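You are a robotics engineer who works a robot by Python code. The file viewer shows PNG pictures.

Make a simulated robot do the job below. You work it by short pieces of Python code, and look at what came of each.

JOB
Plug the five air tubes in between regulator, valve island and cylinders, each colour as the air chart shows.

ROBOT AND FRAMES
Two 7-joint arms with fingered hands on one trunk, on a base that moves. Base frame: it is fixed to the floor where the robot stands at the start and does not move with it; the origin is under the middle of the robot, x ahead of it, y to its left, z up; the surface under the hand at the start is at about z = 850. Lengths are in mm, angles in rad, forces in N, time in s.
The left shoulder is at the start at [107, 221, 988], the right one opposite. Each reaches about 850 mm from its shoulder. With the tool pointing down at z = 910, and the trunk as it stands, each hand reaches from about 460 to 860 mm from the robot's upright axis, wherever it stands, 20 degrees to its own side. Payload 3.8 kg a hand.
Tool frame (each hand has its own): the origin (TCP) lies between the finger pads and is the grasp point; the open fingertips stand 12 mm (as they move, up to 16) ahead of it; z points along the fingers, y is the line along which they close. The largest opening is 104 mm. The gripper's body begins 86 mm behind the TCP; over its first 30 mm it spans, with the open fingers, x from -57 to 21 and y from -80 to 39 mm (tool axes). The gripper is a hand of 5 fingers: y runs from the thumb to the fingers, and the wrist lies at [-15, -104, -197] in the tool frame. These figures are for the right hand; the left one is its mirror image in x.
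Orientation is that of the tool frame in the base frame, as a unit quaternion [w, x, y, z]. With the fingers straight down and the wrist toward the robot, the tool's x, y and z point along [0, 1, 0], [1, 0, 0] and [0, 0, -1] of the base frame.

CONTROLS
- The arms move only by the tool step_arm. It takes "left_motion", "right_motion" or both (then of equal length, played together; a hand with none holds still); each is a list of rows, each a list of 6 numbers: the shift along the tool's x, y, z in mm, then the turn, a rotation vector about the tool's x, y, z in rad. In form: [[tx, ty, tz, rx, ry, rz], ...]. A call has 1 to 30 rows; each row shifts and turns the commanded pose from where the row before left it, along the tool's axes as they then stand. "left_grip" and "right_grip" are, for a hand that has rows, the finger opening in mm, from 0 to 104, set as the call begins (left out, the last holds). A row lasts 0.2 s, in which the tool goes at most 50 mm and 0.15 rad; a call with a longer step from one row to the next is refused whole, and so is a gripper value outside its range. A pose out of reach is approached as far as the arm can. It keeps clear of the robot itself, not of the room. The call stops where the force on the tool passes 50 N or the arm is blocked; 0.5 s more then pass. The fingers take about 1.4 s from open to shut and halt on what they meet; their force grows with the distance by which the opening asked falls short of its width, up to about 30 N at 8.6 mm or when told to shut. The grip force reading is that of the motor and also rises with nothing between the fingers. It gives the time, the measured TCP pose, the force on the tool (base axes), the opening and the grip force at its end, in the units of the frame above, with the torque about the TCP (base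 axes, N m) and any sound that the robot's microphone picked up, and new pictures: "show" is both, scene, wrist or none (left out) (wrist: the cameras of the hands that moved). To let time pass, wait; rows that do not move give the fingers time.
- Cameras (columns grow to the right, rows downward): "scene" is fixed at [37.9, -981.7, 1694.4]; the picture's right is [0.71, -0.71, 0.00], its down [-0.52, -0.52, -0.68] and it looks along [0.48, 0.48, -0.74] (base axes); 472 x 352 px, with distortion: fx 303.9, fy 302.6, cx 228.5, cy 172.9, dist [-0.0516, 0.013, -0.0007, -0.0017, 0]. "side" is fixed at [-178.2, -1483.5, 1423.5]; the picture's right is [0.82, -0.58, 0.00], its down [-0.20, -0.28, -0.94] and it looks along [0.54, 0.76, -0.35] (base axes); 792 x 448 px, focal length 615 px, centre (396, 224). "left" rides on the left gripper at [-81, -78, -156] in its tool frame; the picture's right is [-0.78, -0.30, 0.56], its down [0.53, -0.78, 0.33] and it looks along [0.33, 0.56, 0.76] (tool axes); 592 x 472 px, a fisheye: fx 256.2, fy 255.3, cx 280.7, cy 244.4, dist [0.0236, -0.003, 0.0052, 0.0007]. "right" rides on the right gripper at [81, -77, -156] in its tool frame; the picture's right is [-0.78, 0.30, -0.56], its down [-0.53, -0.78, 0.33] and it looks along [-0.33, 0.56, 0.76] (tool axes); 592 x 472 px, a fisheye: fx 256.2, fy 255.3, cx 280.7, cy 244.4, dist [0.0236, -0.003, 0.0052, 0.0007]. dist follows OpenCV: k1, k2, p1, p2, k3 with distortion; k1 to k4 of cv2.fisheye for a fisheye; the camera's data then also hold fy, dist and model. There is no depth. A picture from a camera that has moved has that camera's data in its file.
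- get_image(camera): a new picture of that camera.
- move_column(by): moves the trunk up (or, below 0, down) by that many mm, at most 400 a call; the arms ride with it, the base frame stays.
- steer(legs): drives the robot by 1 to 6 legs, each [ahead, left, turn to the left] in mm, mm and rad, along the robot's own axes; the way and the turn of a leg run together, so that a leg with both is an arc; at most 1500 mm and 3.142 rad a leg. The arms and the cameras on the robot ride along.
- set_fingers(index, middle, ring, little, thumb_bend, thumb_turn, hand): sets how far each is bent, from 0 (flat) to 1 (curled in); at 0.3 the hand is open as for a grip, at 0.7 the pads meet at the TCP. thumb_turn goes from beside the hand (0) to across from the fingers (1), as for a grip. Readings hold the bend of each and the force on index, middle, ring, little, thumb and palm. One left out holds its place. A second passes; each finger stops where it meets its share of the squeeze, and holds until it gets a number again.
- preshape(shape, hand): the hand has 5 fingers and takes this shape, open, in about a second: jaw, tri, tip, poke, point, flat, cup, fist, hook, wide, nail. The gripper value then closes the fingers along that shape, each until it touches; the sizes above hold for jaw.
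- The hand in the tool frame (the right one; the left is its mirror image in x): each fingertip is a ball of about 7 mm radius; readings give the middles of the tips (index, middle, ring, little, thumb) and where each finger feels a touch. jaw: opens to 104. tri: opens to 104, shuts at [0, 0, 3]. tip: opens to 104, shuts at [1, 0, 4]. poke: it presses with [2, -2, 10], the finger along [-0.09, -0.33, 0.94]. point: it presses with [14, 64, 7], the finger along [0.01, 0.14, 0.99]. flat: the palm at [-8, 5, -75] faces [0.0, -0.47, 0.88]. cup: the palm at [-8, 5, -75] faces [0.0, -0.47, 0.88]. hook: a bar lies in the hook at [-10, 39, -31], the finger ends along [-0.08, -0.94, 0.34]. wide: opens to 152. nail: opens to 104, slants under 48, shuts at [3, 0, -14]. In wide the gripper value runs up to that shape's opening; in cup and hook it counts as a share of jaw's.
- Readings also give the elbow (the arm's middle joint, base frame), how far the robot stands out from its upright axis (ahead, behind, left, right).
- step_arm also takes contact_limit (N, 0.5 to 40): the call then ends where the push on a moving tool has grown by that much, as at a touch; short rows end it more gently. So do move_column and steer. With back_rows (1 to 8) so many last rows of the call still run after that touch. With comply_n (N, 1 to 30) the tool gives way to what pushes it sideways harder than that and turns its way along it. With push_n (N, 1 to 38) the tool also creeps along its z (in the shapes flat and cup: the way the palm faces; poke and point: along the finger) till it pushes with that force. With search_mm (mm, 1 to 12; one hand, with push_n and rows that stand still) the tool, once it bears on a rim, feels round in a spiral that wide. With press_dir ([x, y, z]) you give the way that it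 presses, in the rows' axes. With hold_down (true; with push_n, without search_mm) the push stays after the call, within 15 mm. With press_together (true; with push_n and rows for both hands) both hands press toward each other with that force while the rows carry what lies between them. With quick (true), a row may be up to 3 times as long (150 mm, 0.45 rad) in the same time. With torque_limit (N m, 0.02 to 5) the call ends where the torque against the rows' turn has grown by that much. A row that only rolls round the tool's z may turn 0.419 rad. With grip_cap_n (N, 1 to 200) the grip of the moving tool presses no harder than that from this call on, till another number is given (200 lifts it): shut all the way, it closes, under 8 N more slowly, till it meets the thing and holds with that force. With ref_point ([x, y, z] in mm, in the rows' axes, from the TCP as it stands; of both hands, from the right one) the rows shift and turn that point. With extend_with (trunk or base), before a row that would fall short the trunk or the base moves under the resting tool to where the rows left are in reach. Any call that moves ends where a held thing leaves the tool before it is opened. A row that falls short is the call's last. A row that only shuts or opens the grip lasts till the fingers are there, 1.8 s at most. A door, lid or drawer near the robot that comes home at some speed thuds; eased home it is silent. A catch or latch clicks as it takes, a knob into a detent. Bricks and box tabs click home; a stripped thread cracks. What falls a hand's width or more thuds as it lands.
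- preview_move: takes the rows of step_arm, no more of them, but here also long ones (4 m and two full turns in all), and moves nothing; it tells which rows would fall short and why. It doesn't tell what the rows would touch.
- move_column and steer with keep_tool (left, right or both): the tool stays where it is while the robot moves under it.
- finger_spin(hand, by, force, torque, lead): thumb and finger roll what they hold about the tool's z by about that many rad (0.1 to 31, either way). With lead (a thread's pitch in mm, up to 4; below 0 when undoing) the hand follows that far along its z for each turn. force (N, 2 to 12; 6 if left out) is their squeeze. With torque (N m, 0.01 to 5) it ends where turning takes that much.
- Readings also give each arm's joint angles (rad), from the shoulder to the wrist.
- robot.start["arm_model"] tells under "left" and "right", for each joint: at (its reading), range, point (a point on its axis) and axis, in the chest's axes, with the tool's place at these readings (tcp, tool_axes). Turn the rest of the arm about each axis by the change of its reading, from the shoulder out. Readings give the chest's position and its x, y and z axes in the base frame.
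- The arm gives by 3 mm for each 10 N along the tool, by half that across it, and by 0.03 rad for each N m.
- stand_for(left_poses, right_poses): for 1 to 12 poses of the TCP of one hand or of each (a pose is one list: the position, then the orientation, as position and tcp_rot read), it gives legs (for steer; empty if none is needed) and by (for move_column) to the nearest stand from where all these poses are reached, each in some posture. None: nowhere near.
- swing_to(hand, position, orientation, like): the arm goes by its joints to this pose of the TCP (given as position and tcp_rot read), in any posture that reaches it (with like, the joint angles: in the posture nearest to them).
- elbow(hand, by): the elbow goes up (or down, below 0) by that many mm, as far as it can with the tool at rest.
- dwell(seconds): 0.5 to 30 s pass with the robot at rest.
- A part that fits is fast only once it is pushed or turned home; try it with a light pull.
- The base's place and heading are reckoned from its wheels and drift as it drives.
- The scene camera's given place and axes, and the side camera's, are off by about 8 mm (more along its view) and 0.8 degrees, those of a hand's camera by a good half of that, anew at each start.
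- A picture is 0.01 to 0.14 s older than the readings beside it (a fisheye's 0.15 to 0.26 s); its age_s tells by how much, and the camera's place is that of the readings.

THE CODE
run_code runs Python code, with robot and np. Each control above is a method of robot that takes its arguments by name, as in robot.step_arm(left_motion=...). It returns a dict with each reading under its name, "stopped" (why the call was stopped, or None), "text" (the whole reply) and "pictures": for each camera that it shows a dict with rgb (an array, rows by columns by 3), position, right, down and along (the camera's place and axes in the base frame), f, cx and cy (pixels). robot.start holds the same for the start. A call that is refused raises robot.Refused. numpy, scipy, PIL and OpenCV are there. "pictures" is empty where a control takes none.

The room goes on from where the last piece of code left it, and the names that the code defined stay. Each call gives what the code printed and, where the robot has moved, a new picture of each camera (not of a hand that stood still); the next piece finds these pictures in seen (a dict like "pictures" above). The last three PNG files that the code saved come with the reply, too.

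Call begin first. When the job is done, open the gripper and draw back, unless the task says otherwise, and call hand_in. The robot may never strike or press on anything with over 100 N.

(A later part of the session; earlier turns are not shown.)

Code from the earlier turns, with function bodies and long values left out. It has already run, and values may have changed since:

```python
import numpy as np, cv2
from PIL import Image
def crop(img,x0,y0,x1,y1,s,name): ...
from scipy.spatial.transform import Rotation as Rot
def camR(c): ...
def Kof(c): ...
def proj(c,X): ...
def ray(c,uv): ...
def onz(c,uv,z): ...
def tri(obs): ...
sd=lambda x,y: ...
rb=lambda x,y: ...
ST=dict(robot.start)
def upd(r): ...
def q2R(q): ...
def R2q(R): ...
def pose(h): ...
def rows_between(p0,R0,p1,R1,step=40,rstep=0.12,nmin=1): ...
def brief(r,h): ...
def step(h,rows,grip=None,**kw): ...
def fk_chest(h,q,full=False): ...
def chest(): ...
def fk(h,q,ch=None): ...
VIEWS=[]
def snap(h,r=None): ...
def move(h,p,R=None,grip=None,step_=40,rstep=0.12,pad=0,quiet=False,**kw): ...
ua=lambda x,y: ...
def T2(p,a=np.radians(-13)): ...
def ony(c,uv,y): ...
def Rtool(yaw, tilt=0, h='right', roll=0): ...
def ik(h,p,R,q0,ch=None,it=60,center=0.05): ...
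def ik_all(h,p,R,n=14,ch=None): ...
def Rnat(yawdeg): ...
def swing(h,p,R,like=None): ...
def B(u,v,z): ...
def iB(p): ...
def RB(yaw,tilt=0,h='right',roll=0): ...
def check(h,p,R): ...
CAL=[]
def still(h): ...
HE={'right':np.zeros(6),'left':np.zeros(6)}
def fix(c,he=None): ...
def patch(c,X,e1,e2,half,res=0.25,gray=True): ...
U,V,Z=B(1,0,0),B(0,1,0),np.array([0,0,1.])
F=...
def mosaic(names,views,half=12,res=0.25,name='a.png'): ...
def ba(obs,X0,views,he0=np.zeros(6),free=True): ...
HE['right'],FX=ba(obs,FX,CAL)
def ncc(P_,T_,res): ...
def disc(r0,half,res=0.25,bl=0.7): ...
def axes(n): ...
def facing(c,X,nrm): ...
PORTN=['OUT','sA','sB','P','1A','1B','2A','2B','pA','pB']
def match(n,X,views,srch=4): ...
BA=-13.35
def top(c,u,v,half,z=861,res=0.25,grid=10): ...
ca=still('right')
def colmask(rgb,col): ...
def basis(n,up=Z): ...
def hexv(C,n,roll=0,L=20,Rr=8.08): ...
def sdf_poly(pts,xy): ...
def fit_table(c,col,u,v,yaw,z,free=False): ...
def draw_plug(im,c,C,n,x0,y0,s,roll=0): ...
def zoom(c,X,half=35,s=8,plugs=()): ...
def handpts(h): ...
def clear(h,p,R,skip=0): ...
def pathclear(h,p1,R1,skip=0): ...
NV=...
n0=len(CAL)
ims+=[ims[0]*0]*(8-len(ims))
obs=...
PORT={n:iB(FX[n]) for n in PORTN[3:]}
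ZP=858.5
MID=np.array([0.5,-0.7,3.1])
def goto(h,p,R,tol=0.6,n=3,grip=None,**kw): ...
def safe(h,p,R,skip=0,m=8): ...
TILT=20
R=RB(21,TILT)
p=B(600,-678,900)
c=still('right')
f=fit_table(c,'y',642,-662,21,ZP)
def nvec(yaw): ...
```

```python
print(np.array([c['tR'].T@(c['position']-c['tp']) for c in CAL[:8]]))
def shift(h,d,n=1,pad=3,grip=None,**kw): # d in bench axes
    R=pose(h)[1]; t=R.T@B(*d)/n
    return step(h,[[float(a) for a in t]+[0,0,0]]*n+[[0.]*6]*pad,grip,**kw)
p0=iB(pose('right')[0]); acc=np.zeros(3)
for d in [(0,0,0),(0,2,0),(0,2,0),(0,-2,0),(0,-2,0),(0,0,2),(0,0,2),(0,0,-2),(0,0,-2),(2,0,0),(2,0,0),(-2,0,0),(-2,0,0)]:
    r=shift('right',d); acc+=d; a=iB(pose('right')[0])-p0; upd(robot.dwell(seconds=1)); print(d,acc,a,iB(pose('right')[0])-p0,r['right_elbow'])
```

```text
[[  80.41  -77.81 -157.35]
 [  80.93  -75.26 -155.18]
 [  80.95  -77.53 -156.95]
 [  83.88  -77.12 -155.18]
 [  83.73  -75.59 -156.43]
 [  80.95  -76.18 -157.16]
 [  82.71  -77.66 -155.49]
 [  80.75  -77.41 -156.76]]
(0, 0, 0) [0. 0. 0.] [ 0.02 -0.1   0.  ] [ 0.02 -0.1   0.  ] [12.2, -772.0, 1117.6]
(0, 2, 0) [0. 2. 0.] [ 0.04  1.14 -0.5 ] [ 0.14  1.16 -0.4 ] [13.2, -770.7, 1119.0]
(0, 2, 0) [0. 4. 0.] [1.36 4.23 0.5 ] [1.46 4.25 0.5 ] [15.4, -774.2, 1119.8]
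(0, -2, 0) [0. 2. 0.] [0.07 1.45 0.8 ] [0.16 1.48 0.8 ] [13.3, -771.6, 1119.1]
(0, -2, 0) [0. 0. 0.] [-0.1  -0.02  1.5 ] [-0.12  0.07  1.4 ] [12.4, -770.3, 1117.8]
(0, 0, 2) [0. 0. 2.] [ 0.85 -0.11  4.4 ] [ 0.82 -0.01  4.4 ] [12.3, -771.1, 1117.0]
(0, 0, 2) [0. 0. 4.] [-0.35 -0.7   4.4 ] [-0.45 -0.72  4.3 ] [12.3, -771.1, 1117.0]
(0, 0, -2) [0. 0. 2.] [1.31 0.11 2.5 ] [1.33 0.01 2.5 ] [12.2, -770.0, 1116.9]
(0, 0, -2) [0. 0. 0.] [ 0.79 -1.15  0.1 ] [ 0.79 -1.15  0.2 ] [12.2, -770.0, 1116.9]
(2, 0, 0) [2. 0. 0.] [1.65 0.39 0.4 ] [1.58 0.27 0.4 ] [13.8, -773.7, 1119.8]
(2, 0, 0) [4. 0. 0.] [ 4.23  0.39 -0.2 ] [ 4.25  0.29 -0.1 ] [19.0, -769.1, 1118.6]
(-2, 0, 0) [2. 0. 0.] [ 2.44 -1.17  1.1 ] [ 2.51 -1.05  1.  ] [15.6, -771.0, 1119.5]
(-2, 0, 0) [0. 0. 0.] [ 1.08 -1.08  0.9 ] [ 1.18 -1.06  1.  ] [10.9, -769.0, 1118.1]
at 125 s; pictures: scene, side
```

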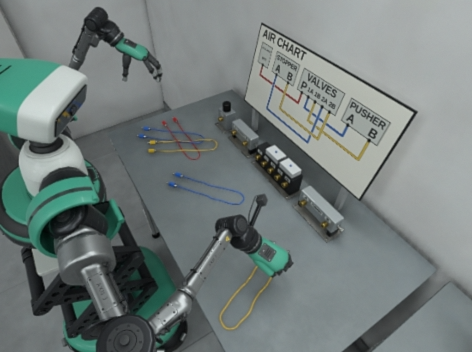

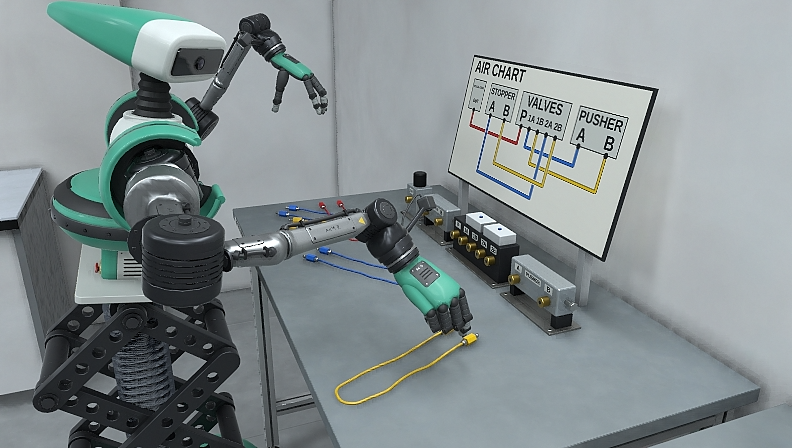

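```python
vs=[c for c in VIEWS if c['hand']=='right']
MP={'right':np.mean([c['tR'].T@(c['position']-c['tp']) for c in vs],0)}
MR={'right':Rot.from_matrix([c['tR'].T@camR(c).T for c in vs]).mean().as_matrix()}
print(MP,MR)
def toolfromcam(c,h='right'):
    u_,s_,vt=np.linalg.svd(camR(c).T@MR[h].T); R=u_@vt; return c['position']-R@MP[h],R
p0,R0=pose('right'); acc=np.zeros(3); out=[]
for d in [(0,3,0),(0,-3,0),(0,0,3),(0,0,-3),(3,0,0),(-3,0,0),(0,3,0),(0,-3,0)]:
    r=shift('right',d); acc+=d; c=still('right'); pc,Rc_=toolfromcam(c); f=fit_table(c,'y',642,-662,21,ZP)
    uvB=ray(c,proj(fix(c),B(f[0],f[1],ZP))[0])
    print(acc,iB(c['tp']-p0)-acc,iB(pc-p0)-acc,Rot.from_matrix(R0.T@c['tR']).as_rotvec()*1000,Rot.from_matrix(R0.T@Rc_).as_rotvec()*1000,f[:3],proj(fix(c),B(f[0],f[1],ZP))[0])
```

```text
{'right': array([  81.83,  -76.9 , -156.01])} {'right': array([[-0.78, -0.53, -0.33],
       [ 0.3 , -0.78,  0.56],
       [-0.56,  0.33,  0.76]])}
[0. 3. 0.] [-0.57 -0.16 -0.4 ] [-0.49  2.3   0.03] [0. 0. 0.] [ 1.58 -0.27 -2.72] [ 642.15 -662.39   20.44] [226.21 285.5 ]
[0. 0. 0.] [-1.23  0.84 -0.5 ] [-0.99  2.4  -0.82] [0. 0. 0.] [ 0.97 -0.15 -2.94] [ 641.77 -662.62   20.28] [224.05 287.08]
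[0. 0. 3.] [-1.66  0.94  0.7 ] [-0.43  0.79 -0.74] [0. 0. 0.] [ 1.53  2.38 -2.18] [ 642.86 -663.45   20.16] [222.87 288.48]
[0. 0. 0.] [-0.82  0.42  0.6 ] [ 0.12  0.96 -0.63] [0. 0. 0.] [ 1.42 -1.1  -3.07] [ 643.02 -663.3    20.27] [223.29 287.56]
[3. 0. 0.] [-0.51  1.62 -0.7 ] [-1.31  1.99 -0.87] [1.97 0.13 0.35] [ 0.77  1.14 -1.69] [ 641.71 -663.03   20.08] [226.35 289.28]
[0. 0. 0.] [-1.08 -0.67 -0.6 ] [-0.89  0.74 -1.91] [1.97 0.13 0.35] [ 0.56  0.66 -2.78] [ 642.11 -662.82   20.24] [222.82 287.6 ]
[0. 3. 0.] [-0.51  0.89  0.  ] [-1.24  1.03 -0.61] [ 0.7  -0.05 -3.93] [-0.16  1.3  -1.62] [ 642.04 -663.7    20.19] [225.8 284.9]
[0. 0. 0.] [-0.11  1.31 -0.7 ] [-1.1   1.85 -0.85] [ 0.35 -0.03 -1.97] [ 2.16  0.3  -1.6 ] [ 642.   -662.88   20.41] [223.58 287.01]
at 136 s; pictures: scene, side
```

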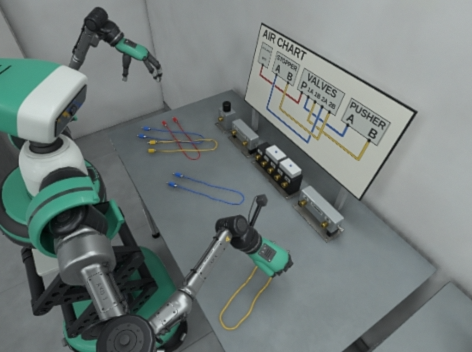

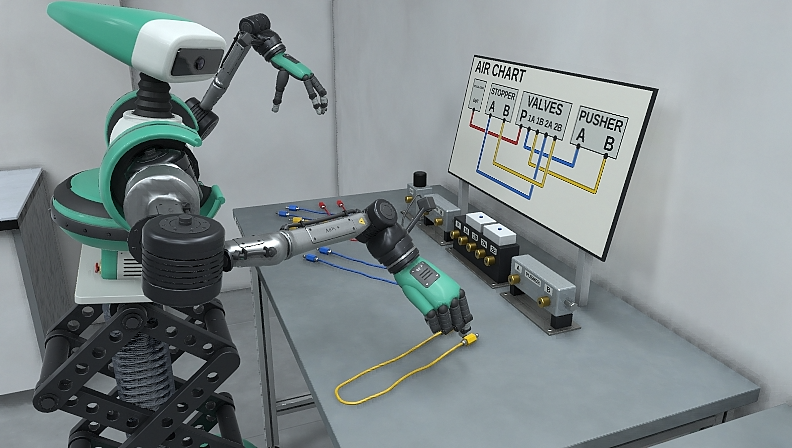

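```python
EST={}
def rawpose(h): return np.array(ST[h+'_position'],float),q2R(ST[h+'_tcp_rot'])
def reset(h): p,R=rawpose(h); EST[h]=[p,R,0.45]
def fuse(h,p,R,var):
    p0,R0,v=EST[h]; k=v/(v+var)
    if np.linalg.norm(p-p0)>3.5: k=max(k,0.9)
    EST[h]=[p0+k*(p-p0),R0@Rot.from_rotvec(max(k,.3)*Rot.from_matrix(R0.T@R).as_rotvec()).as_matrix(),(1-k)*v if k<.9 else var*.9]
def pose(h): return EST[h][0].copy(),EST[h][1].copy()
def step(h,rows,grip=None,**kw):
    a={h+'_motion':rows}
    if grip is not None: a[h+'_grip']=grip
    r=upd(robot.step_arm(**a,**kw))
    if r['stopped'] or any(k in kw for k in('push_n','comply_n','ref_point','extend_with')): reset(h)
    else:
        p,R,v=EST[h]; p0=p.copy(); mv=False
        for w in rows: p=p+R@np.array(w[:3]); R=R@Rot.from_rotvec(w[3:]).as_matrix(); mv|=any(w)
        if mv:
            EST[h]=[p,R,v+0.03+(0.003*np.linalg.norm(p-p0))**2]; fuse(h,*rawpose(h),0.45)
    return r
def still(h,t=0.5):
    upd(robot.dwell(seconds=t)); c=snap(h)
    if h in MP: fuse(h,*toolfromcam(c,h),0.4)
    c['ep'],c['eR']=pose(h); c['tips']=np.array(ST[h+'_fingertips'])
    return c
def fix(c,he=None):
    h=c['hand']; he=HE[h] if he is None else he; d=dict(c)
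    if 'ep' in c and h in MP:
        tR=c['eR']; d['position']=c['ep']+tR@MP[h]; d['right'],d['down'],d['along']=(tR@MR[h]).T
    else: tR=c['tR']
    dR=tR@Rot.from_rotvec(he[3:]).as_matrix()@tR.T
    d['position']=d['position']+tR@he[:3]
    for k in('right','down','along'): d[k]=dR@d[k]
    return d
def goto(h,p,R=None,grip=None,**kw):
    p=np.array(p,float); R=pose(h)[1] if R is None else R
    r=move(h,p,R,grip=grip,pad=2,quiet=True,**kw); p1,R1=pose(h); er=np.linalg.norm(Rot.from_matrix(R.T@R1).as_rotvec())
    print('goto t',r['clock'],'uvz',iB(p1),'err',iB(p1-p),'rerr %.3f'%er,'F',iB(r.get(h+'_mean force',r[h+'_wrist_force'])),'op',r[h+'_opening'],'stop:',r['stopped'])
    return r
reset('left'); reset('right')
PL=(642.3,-662.9,20.5)
R=RB(PL[2],TILT); C=B(PL[0],PL[1],860.0); p=C-R@MID
goto('right',p+[0,0,22],R,grip=30); c=still('right'); print(fit_table(c,'y',*PL,ZP))
r=goto('right',p,R,contact_limit=3,step_=4)
c=still('right'); a=zoom(fix(c),C,50,6,[(B(PL[0],PL[1],ZP),nvec(PL[2]))])[0]
r=step('right',[[0]*6]*6,grip=0); print(r['text'][r['text'].index('right_position'):r['text'].index('right_joint')])
c=still('right'); b=zoom(fix(c),C,50,6)[0]
Image.fromarray(np.hstack([a,b])).save('a.png')
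```

```text
goto t 137.4 uvz [ 640.75 -663.38  885.3 ] err [-0.36  0.71  0.56] rerr 0.005 F [ 0.36  0.1  -0.18] op 30.6 stop: None
[ 642.02 -663.2    22.96   20.      8.08    0.  ]
goto t 139.7 uvz [ 640.87 -664.75  862.7 ] err [-0.24 -0.66 -0.04] rerr 0.001 F [0.17 0.32 0.85] op 30.6 stop: None
right_position: [468.9, -796.2, 863.1]
right_tcp_rot: [-0.009, 0.983, 0.059, 0.171]
right_wrist_force: [0.7, -0.1, 2.6]
right_mean force: [-0.09, 0.31, 1.37]
right_wrist_torque: [-0.01, 0.03, 0.03]
right_opening: 7.9
right_grip_force: 4.2
right_shape: tip
right_bend: [0.64, 0.95, 0.97, 0.98, 0.68, 1.0]
right_finger forces: [5.3, 0.0, 0.1, 0.1, 5.1, 0.0]
right_fingertips: [[1.0, 13.2, 4.0], [-9.3, -4.6, -49.9], [-25.1, -7.2, -57.8], [-36.2, -8.1, -64.3], [-0.3, -11.7, 3.1]]
right_touch: [[0.6, 8.7, 6.8], -, -, -, [0.3, -7.1, 6.2]]
at 143 s; pictures: scene, right, side, a.png
```

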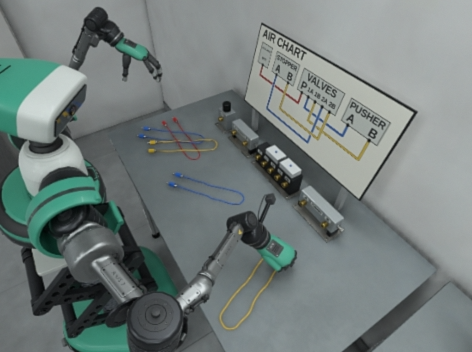

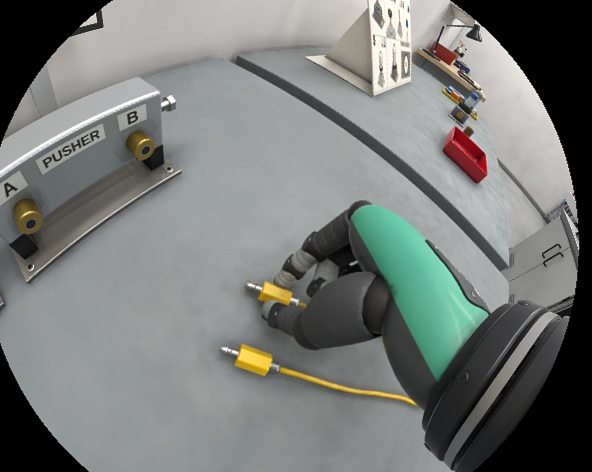

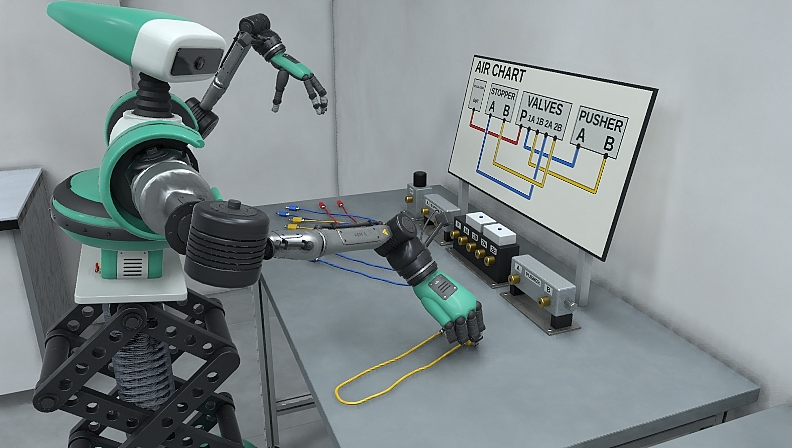

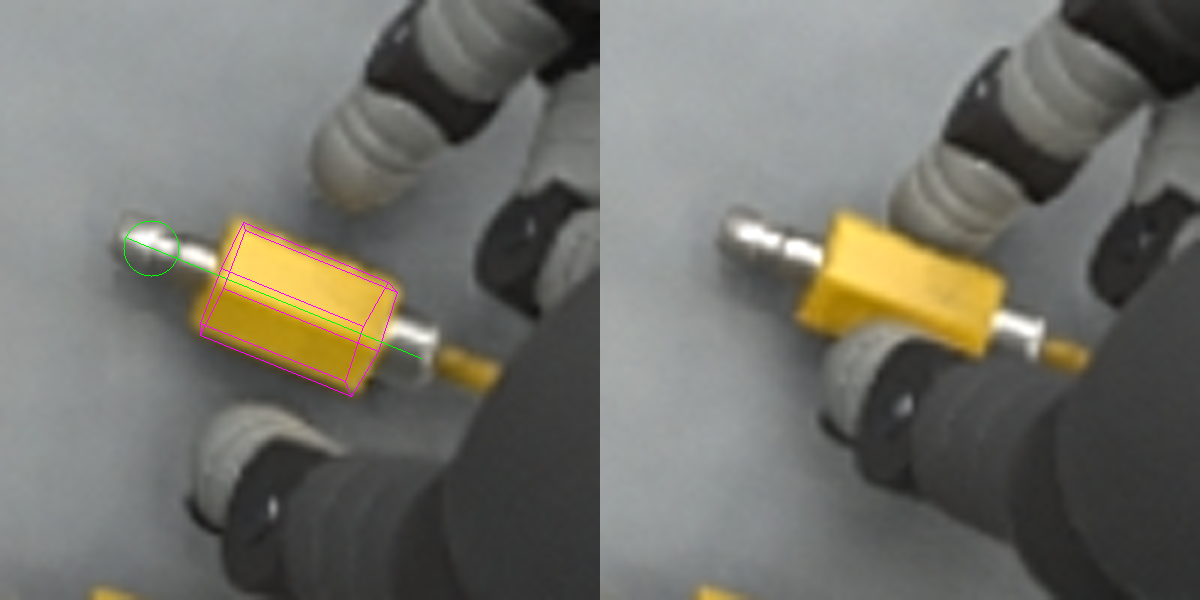

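```python
def hand(h='right',r=None):
    r=r or ST
    print('op',r[h+'_opening'],'gf',r[h+'_grip_force'],'ff',r[h+'_finger forces'],'tips',r[h+'_fingertips'][0],r[h+'_fingertips'][1],r[h+'_fingertips'][4],'F',iB(r.get(h+'_mean force',r[h+'_wrist_force'])))
    for l in r['text'].split('\n'):
        if l.startswith(h+'_touch') or ':' not in l or l.split(':')[0].split('_')[0] not in('left','right','clock','trunk travel left (down, up)','robot x, y, heading','stands out','chest position','chest axes') and not l.startswith('right joints') : print('   ',l)
r=upd(robot.dwell(seconds=1.5)); hand('right',r)
```

```text
op 7.9 gf 5.1 ff [5.3, 0.1, 0.1, 0.1, 5.2, 0.0] tips [1.0, 13.2, 4.0] [-9.3, -4.6, -49.9] [-0.3, -11.7, 3.1] F [-0.08  0.16  1.98]
    right_touch: [[0.0, 8.3, 6.1], -, -, -, [0.0, -7.3, 5.9]]
at 144 s; pictures: scene, side
```

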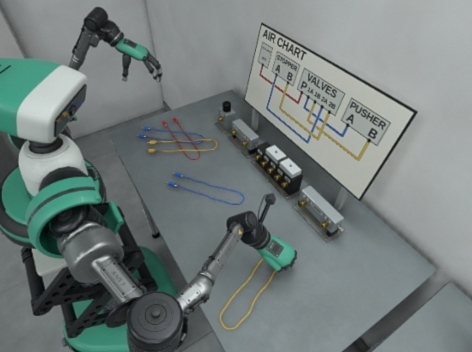

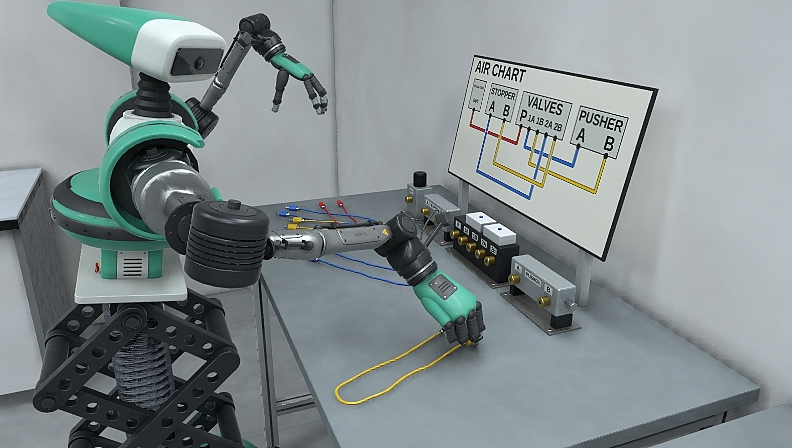

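```python
r=step('right',[[0]*6]*4,grip=24)
p,R=pose('right'); dn=[float(a) for a in R.T@-Z]
r=step('right',[[0]*6]*8,push_n=3,press_dir=dn); print(iB(pose('right')[0])); hand('right',r)
r=step('right',[[0]*6]*8,grip=0,push_n=3,press_dir=dn); print(iB(pose('right')[0])); hand('right',r)
r=upd(robot.dwell(seconds=1)); hand('right',r)
c=still('right'); Image.fromarray(zoom(fix(c),C,50,6)[0]).save('a.png')
```

```text
[ 640.39 -666.03  862.5 ]
op 23.8 gf 0.1 ff [0.1, 0.0, 0.1, 0.0, 2.6, 0.0] tips [0.6, 19.5, 4.3] [-8.9, -4.1, -47.2] [0.0, -20.2, 2.5] F [-0.46  0.03  3.05]
    right_touch: [-, -, -, -, [-5.6, -21.0, 11.4]]
[ 639.83 -664.52  863.5 ]
op 12.3 gf 4.8 ff [5.0, 0.0, 0.0, 0.1, 5.4, 0.0] tips [0.2, 12.2, 4.7] [-8.3, -3.6, -50.2] [1.5, -13.0, 3.0] F [0.09 0.43 2.58]
    right_touch: [[-0.1, 7.8, 6.0], -, -, -, [-0.7, -9.1, 6.0]]
op 12.3 gf 5.3 ff [4.9, 0.0, 0.0, 0.0, 5.3, 0.0] tips [0.2, 12.2, 4.7] [-8.3, -3.6, -50.2] [1.5, -13.0, 3.0] F [0.24 0.55 3.08]
    right_touch: [[0.5, 8.5, 6.1], -, -, -, [-1.3, -9.3, 6.0]]
at 152 s; pictures: scene, right, side, a.png
```

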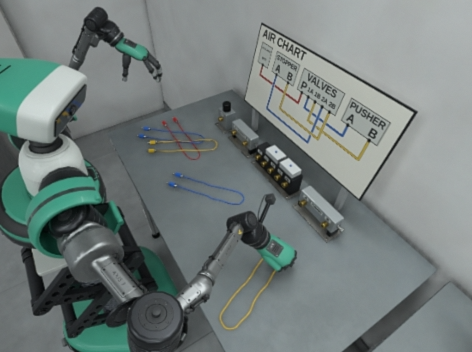

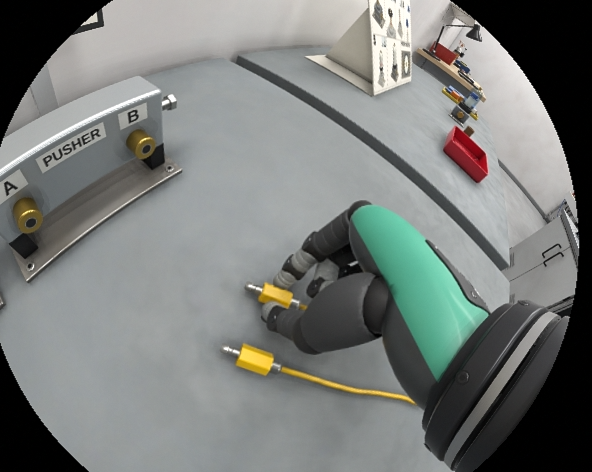

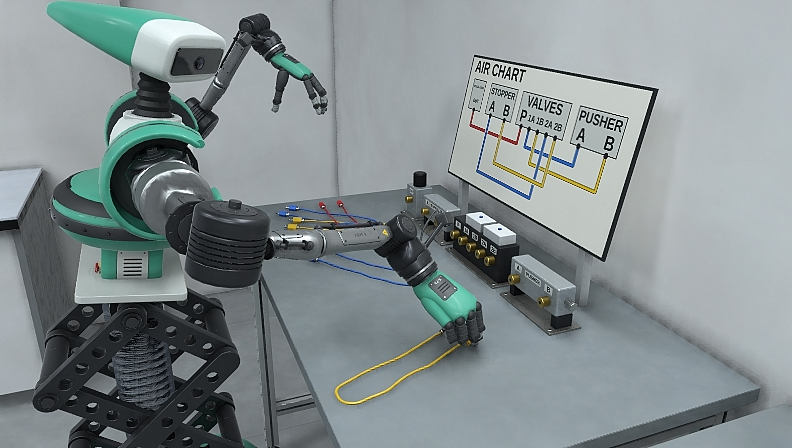

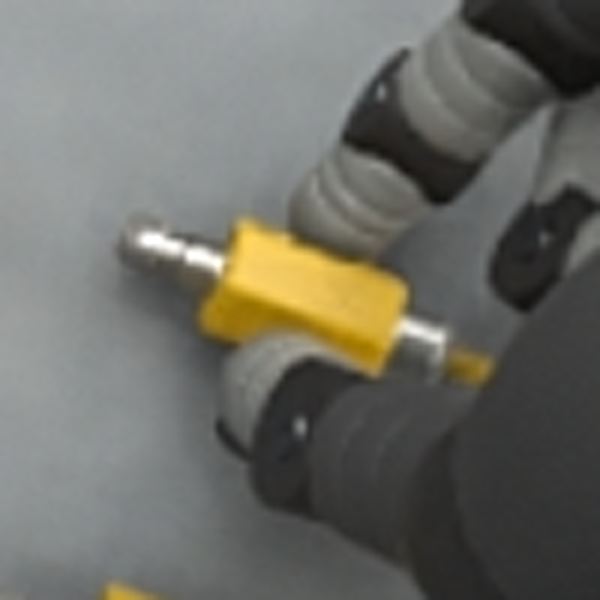

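```python
ZP=857.5
def dn(h='right'): return [float(a) for a in pose(h)[1].T@-Z]
r=step('right',[[0]*6]*4,grip=30)
shift('right',(0,0,15),n=2)
c=still('right'); f=fit_table(c,'y',*PL,ZP); print(f)
R=RB(21,0); C=B(f[0],f[1],859.0); p=C-R@MID
goto('right',p+[0,0,12],R,grip=28)
r=goto('right',p-[0,0,2],R,contact_limit=2.5,step_=2); hand('right',r)
r=step('right',[[0]*6]*8,grip=0,push_n=2,press_dir=dn()); print(iB(pose('right')[0])); hand('right',r)
r=upd(robot.dwell(seconds=1)); hand('right',r)
c=still('right'); Image.fromarray(zoom(fix(c),C,50,6)[0]).save('a.png')
```

```text
[ 643.46 -663.74   31.67   20.      8.08    0.  ]
goto t 156.9 uvz [ 643.31 -664.55  874.  ] err [ 0.07  0.03 -0.1 ] rerr 0.002 F [-0.29 -0.14  0.27] op 25.9 stop: None
goto t 159.1 uvz [ 644.12 -666.17  862.2 ] err [ 0.88 -1.6   2.1 ] rerr 0.005 F [-0.09  0.39 -0.1 ] op 29.3 stop: stopped in row 8 (right hand): the force on the tool changed by as much as was asked; the commanded pose now lies on the row's line, as far along as the tool got
op 29.3 gf 0.0 ff [0.0, 0.1, 0.1, 0.0, 0.0, 0.0] tips [0.7, 21.1, 3.9] [-8.3, -4.3, -46.9] [0.3, -21.5, 3.4] F [-0.09  0.39 -0.1 ]
    stopped in row 8 (right hand): the force on the tool changed by as much as was asked; the commanded pose now lies on the row's line, as far along as the tool got
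[ 644.23 -665.74  863.6 ]
op 9.8 gf 5.2 ff [5.6, 0.0, 0.0, 0.1, 4.6, 0.0] tips [1.2, 12.0, 4.6] [-8.2, -3.5, -51.2] [-0.2, -13.8, 2.9] F [-0.11 -0.5   2.51]
    right_touch: [[-0.4, 7.7, 7.0], -, -, -, [1.3, -7.3, 5.8]]
op 9.9 gf 5.1 ff [5.7, 0.0, 0.0, 0.0, 4.9, 0.0] tips [1.2, 12.0, 4.6] [-8.2, -3.5, -51.2] [-0.2, -13.8, 2.9] F [-0.28 -0.31  2.75]
    right_touch: [[-0.8, 7.6, 7.2], -, -, -, [1.6, -8.4, 4.9]]
at 163 s; pictures: scene, right, side, a.png
```

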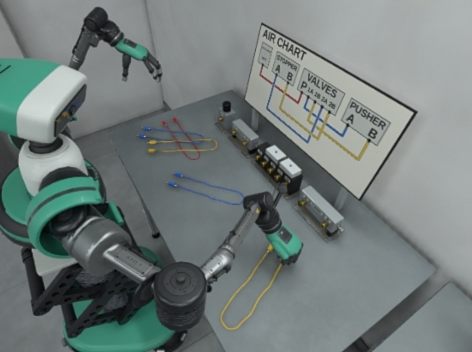

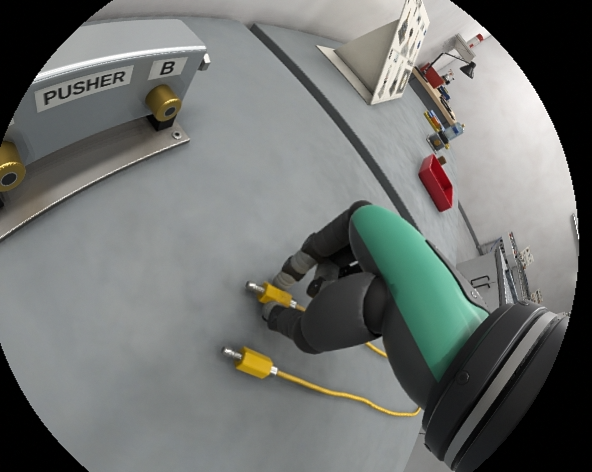

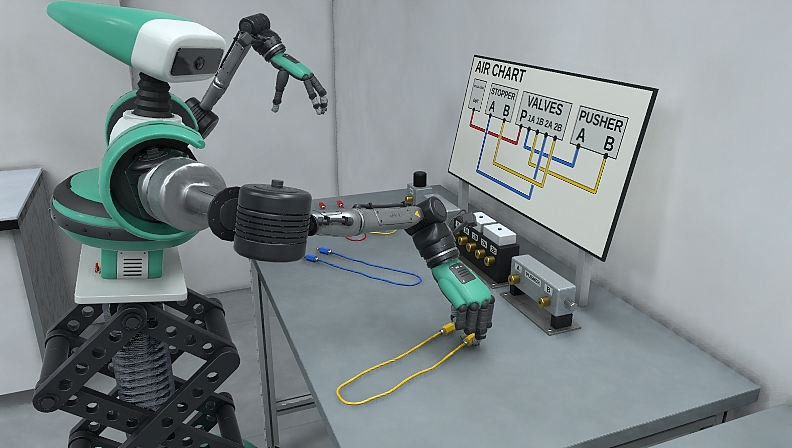

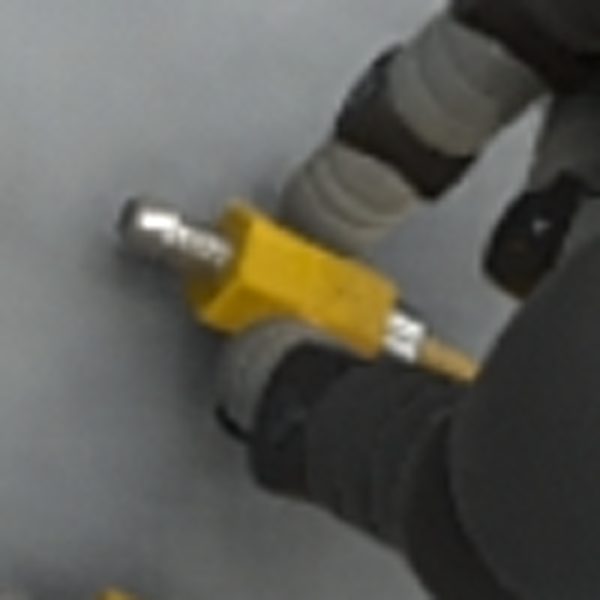

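```python
r=shift('right',(0,0,16),n=4); hand('right',r)
r=upd(robot.dwell(seconds=1)); hand('right',r)
c=still('right'); a=zoom(fix(c),pose('right')[0],50,6)[0]
r=step('right',[[0]*6]*8,grip=0,grip_cap_n=20); hand('right',r)
c=still('right'); b=zoom(fix(c),pose('right')[0],50,6)[0]
Image.fromarray(np.hstack([a,b])).save('a.png')
```

```text
op 0.0 gf 17.0 ff [0.0, 0.0, 0.1, 0.0, 0.0, 0.0] tips [2.3, 6.4, 3.9] [-9.2, -2.8, -47.8] [0.0, -7.0, 2.8] F [-0.43 -1.23 -0.8 ]
    stopped in row 5 (right hand): the held thing left the tool; the commanded pose is now the measured one
op 0.0 gf 30.0 ff [0.0, 0.0, 0.0, 0.1, 0.1, 0.1] tips [5.4, -15.2, -4.8] [-9.1, -2.3, -55.2] [-6.2, 9.8, -4.6] F [ 0.13 -0.22  0.13]
op 0.0 gf 20.0 ff [0.1, 0.0, 0.0, 0.0, 0.0, 0.1] tips [4.9, -12.9, -2.8] [-8.2, -1.1, -55.6] [-6.1, 8.2, -3.4] F [-0.27  0.14 -0.11]
at 168 s; pictures: scene, right, side, a.png
```

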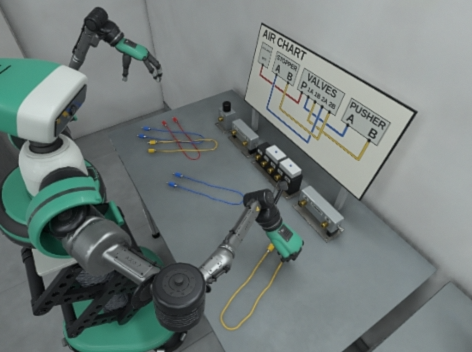

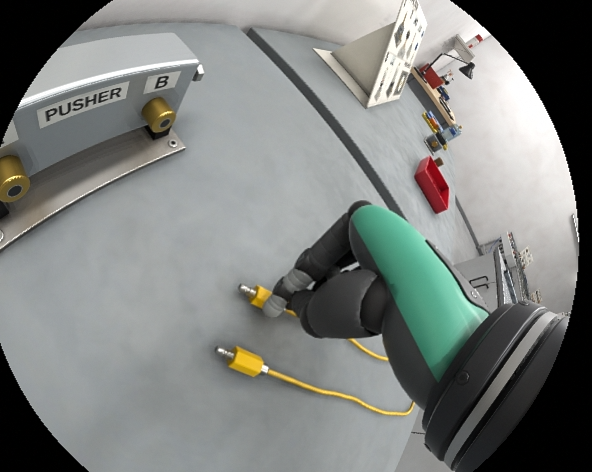

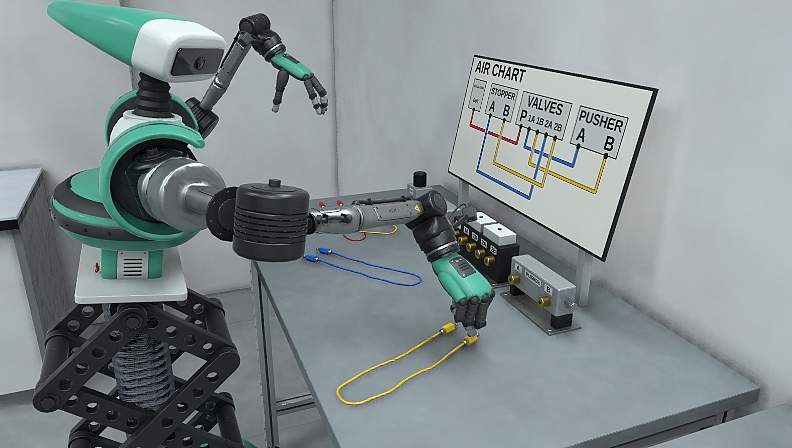

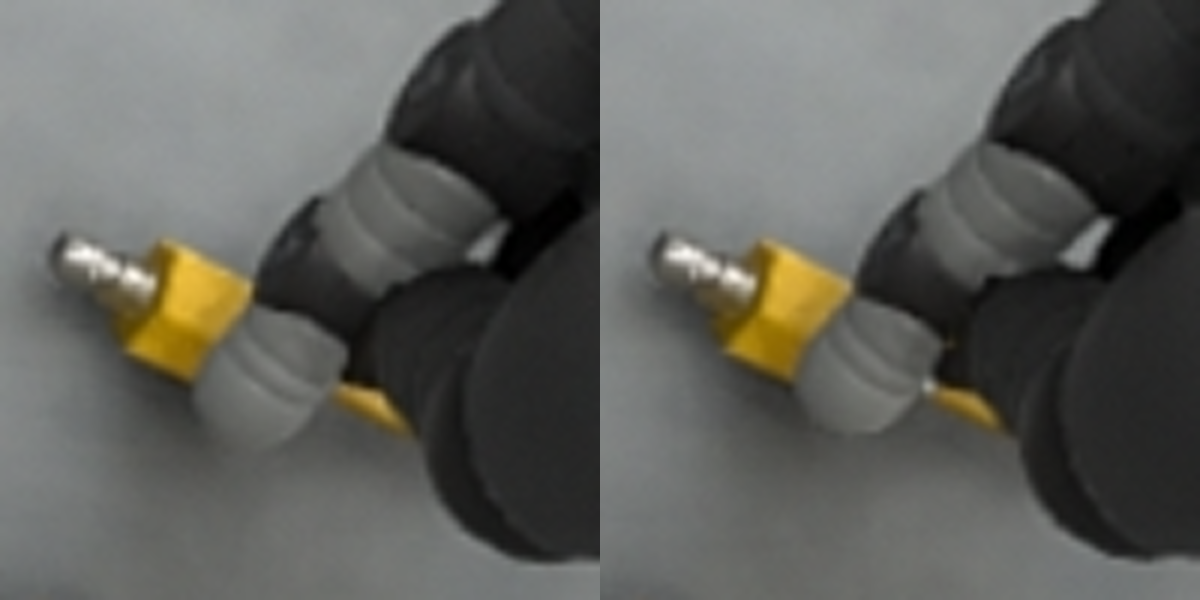

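```python
r=shift('right',(0,0,12),n=2,grip=40,grip_cap_n=200)
upd(robot.preshape(shape='nail',hand='right'))
r=step('right',[[0]*6]*7,grip=27); hand('right',r)
goto('right',B(615,-672,885),RB(21,0))
c=still('right'); f=fit_table(c,'y',*PL,ZP); print(f)
Image.fromarray(zoom(fix(c),B(f[0],f[1],ZP),50,6,[(B(f[0],f[1],ZP),nvec(f[2]))])[0]).save('a.png')
```

```text
op 26.9 gf 0.0 ff [0.0, 0.1, 0.0, 0.1, 0.1, 0.1] tips [1.5, 21.9, -13.9] [-9.4, -2.6, -47.2] [1.8, -21.2, -14.6] F [ 0.19  0.12 -0.09]
goto t 174.5 uvz [ 614.47 -672.17  885.18] err [-0.53 -0.17  0.18] rerr 0.002 F [-0.13 -0.1   0.34] op 26.9 stop: None
[ 644.45 -663.97   24.63   20.      8.08    0.  ]
at 175 s; pictures: scene, right, side, a.png
```

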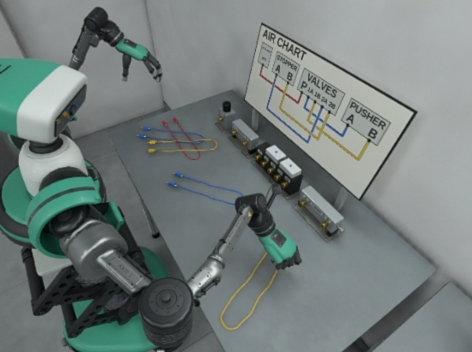

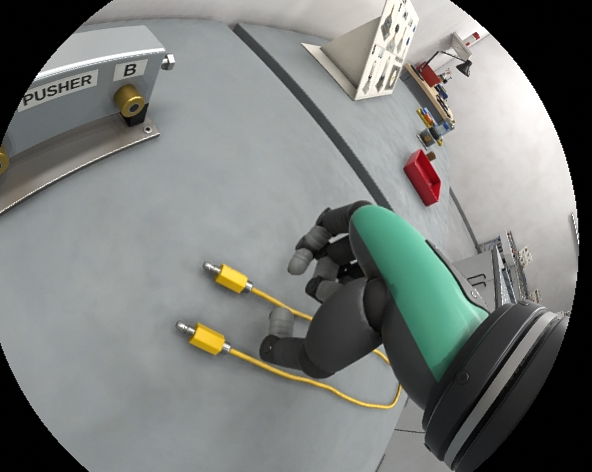

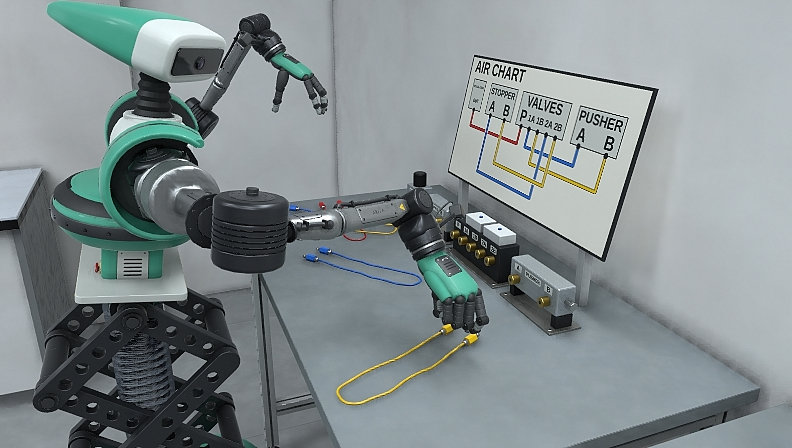

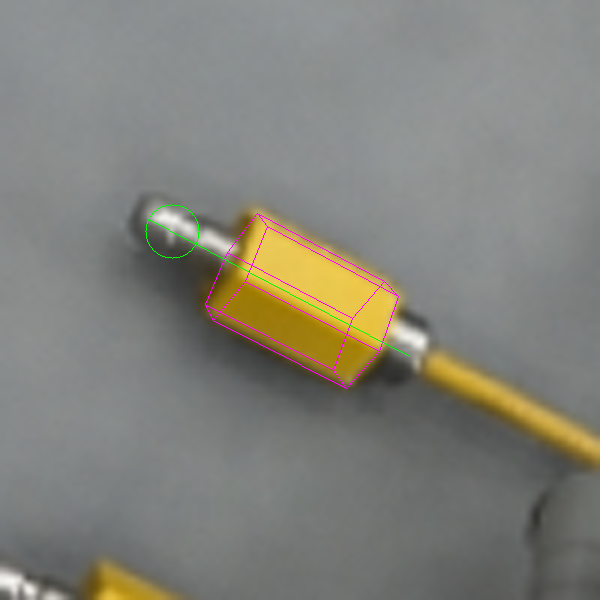

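```python
PL=(644.3,-663.8,22.5)
n=nvec(PL[2]); lf=np.cross(Z,n); C=B(PL[0],PL[1],ZP); R=RB(PL[2],0)
goto('right',B(630,-672,890),R,grip=80); r=step('right',[[0]*6]*4); hand('right',r)
th=np.array(r['right_fingertips'][4]); ix=np.array(r['right_fingertips'][0])
def thumb_at(lat,z): X=C+lf*lat-n*4; X[2]=z; return X-R@th
goto('right',thumb_at(26,880),R)
r=goto('right',thumb_at(26,861),R,contact_limit=3,step_=5)
r=goto('right',thumb_at(60,861.5),R,contact_limit=5,step_=5)
goto('right',thumb_at(55,885),R)
goto('right',B(615,-672,885),R,grip=26); r=step('right',[[0]*6]*4)
c=still('right'); f=fit_table(c,'y',*PL,ZP); print(f, fit_table(c,'y',615,-593,21,ZP))
```

```text
goto t 176.0 uvz [ 630.45 -671.76  890.15] err [0.45 0.24 0.15] rerr 0.001 F [ 0.34 -0.34 -0.13] op 72.8 stop: None
op 77.2 gf 0.2 ff [0.0, 0.0, 0.1, 0.1, 0.1, 0.0] tips [0.1, 46.9, 3.8] [-9.4, -2.6, -47.2] [-0.2, -47.8, 2.3] F [-0.12  0.13  0.2 ]
goto t 178.2 uvz [ 649.2  -685.32  882.07] err [ 0.07  0.08 -0.23] rerr 0.001 F [ 0.24 -0.1  -0.15] op 77.3 stop: None
goto t 179.5 uvz [ 649.27 -685.71  863.28] err [ 0.14 -0.31 -0.02] rerr 0.001 F [ 0.34  0.13 -0.07] op 77.3 stop: None
goto t 181.5 uvz [ 636.42 -653.89  864.07] err [0.3  0.09 0.27] rerr 0.001 F [-0.48 -0.   -0.16] op 77.2 stop: None
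goto t 182.4 uvz [ 638.07 -659.21  887.15] err [ 0.04 -0.61 -0.15] rerr 0.001 F [-0.02 -0.15  0.2 ] op 77.2 stop: None
goto t 183.4 uvz [ 615.01 -672.26  885.12] err [ 0.01 -0.26  0.12] rerr 0.002 F [-0.17 -0.27 -0.02] op 35.4 stop: None
[ 643.8  -664.11   24.8    20.      8.08    0.  ] [ 613.52 -594.97   31.08   20.      8.08    0.  ]
at 185 s; pictures: scene, side
```

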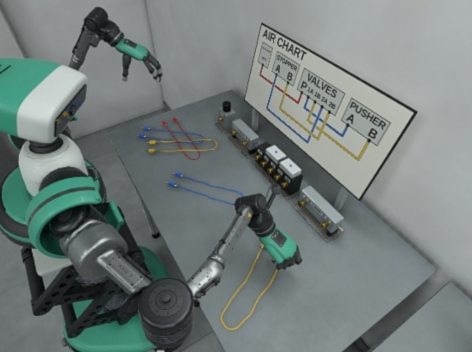

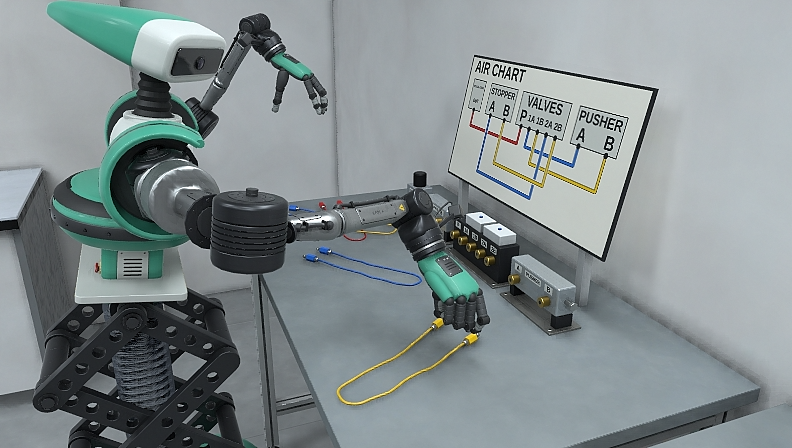

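```python
NM=np.array([2.8,0,-14.])
PL=(644.1,-664,23); R=RB(PL[2],0); C=B(PL[0],PL[1],858); p=C-R@NM
goto('right',p+[0,0,18],R,grip=26)
r=goto('right',p-[0,0,4],R,contact_limit=2.5,step_=3); hand('right',r)
r=step('right',[[0]*6]*4,push_n=3); print(iB(pose('right')[0])); hand('right',r)
c=still('right'); a=zoom(fix(c),C,60,5)[0]
r=step('right',[[0]*6]*8,grip=0,push_n=3,grip_cap_n=5); print(iB(pose('right')[0])); hand('right',r)
c=still('right'); b=zoom(fix(c),C,60,5)[0]
Image.fromarray(np.hstack([a,b])).save('a.png')
```

```text
goto t 185.8 uvz [ 641.33 -664.79  862.46] err [-0.19  0.31  0.46] rerr 0.001 F [ 0.43 -0.38 -0.29] op 26.0 stop: None
goto t 188.1 uvz [ 641.06 -664.95  843.1 ] err [-0.46  0.15  3.1 ] rerr 0.007 F [-0.   -0.41  2.2 ] op 25.8 stop: stopped in row 9 (right hand): the force on the tool changed by as much as was asked; the commanded pose now lies on the row's line, as far along as the tool got
op 25.8 gf 0.1 ff [1.4, 0.0, 0.0, 0.0, 0.1, 0.1] tips [2.0, 20.2, -14.4] [-8.9, -3.5, -47.5] [2.4, -21.4, -15.5] F [-0.   -0.41  2.2 ]
    right_touch: [[6.0, 16.3, -7.1], -, -, -, -]
    stopped in row 9 (right hand): the force on the tool changed by as much as was asked; the commanded pose now lies on the row's line, as far along as the tool got
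[ 641.1  -665.14  842.9 ]
op 25.8 gf 0.1 ff [2.8, 0.1, 0.0, 0.0, 0.0, 0.0] tips [2.0, 20.2, -14.4] [-8.9, -3.5, -47.5] [2.4, -21.4, -15.5] F [-0.16  0.    2.37]
    right_touch: [[5.7, 15.8, -6.5], -, -, -, -]
[ 640.87 -664.58  843.1 ]
op 12.7 gf 5.1 ff [6.4, 0.0, 0.0, 0.0, 5.4, 0.0] tips [2.6, 11.7, -14.4] [-7.8, -3.2, -57.1] [2.7, -13.6, -15.1] F [0.27 0.   3.04]
    right_touch: [[4.3, 10.5, -12.9], -, -, -, [3.5, -8.5, -14.2]]
at 192 s; pictures: scene, right, side, a.png
```

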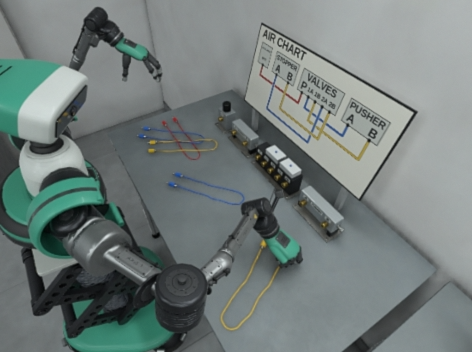

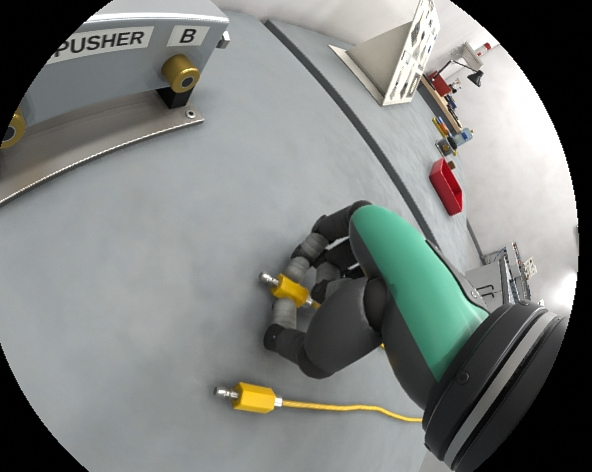

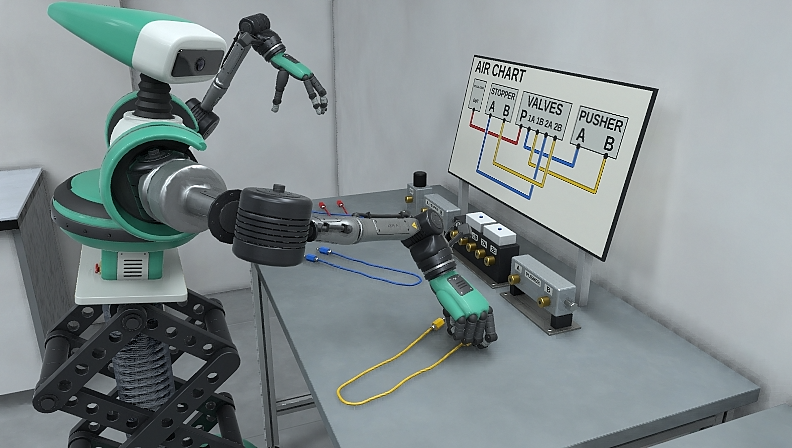

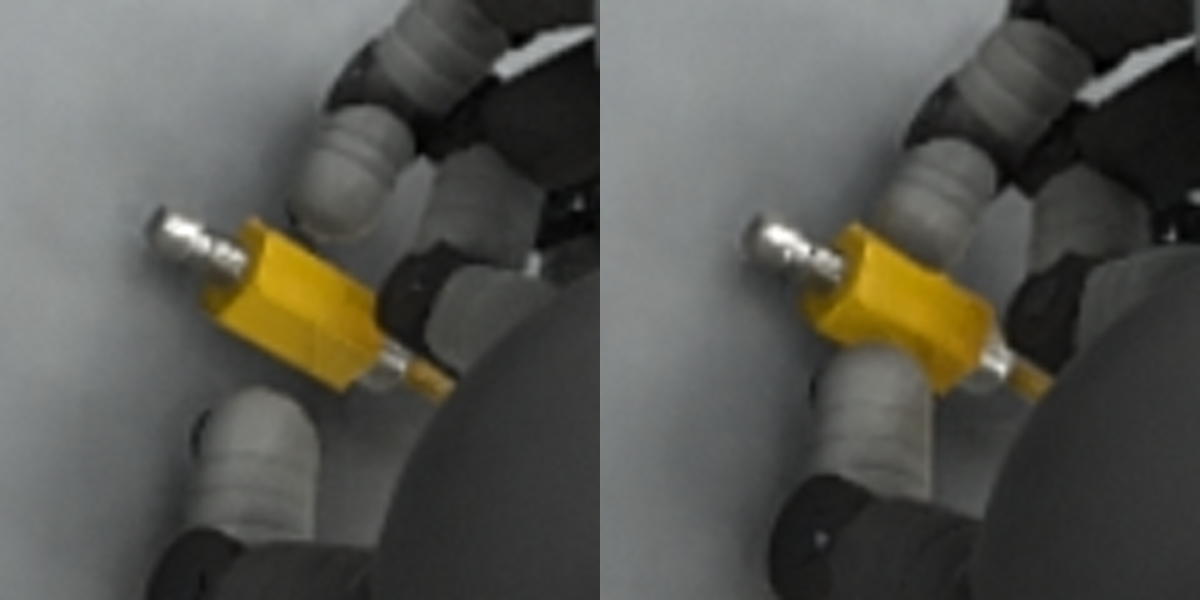

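```python
def inhand(h='right'): p,R=pose(h); return p+R@NM
r=shift('right',(0,0,16),n=3); hand('right',r)
c=still('right'); ims=[zoom(fix(c),inhand(),40,5)[0]]
if not r['stopped']:
    for cap in (10,16):
        r=step('right',[[0]*6]*6,grip=0,grip_cap_n=cap); hand('right',r)
        c=still('right'); ims.append(zoom(fix(c),inhand(),40,5)[0])
        if r['stopped']: break
Image.fromarray(np.hstack(ims)).save('a.png')
```

```text
op 12.1 gf 4.9 ff [3.8, 0.0, 0.0, 0.1, 3.8, 0.1] tips [2.6, 11.7, -14.4] [-7.8, -3.2, -57.1] [2.7, -13.6, -15.1] F [-0.09  0.02  0.  ]
    right_touch: [[3.4, 7.4, -15.0], -, -, -, [3.1, -8.2, -13.2]]
op 9.7 gf 10.0 ff [8.6, 0.0, 0.1, 0.0, 8.5, 0.0] tips [3.3, 11.0, -13.7] [-8.3, -1.5, -57.5] [2.7, -13.6, -15.1] F [ 0.22  0.02 -0.08]
    right_touch: [[3.1, 7.5, -14.9], -, -, -, [3.5, -8.9, -13.2]]
op 8.8 gf 15.7 ff [14.0, 0.0, 0.1, 0.0, 13.9, 0.0] tips [3.1, 9.7, -13.8] [-8.3, -1.5, -57.5] [3.6, -13.4, -15.2] F [ 0.15  0.18 -0.14]
    right_touch: [[3.0, 5.5, -14.7], -, -, -, [3.2, -9.3, -13.4]]
at 198 s; pictures: scene, right, side, a.png
```

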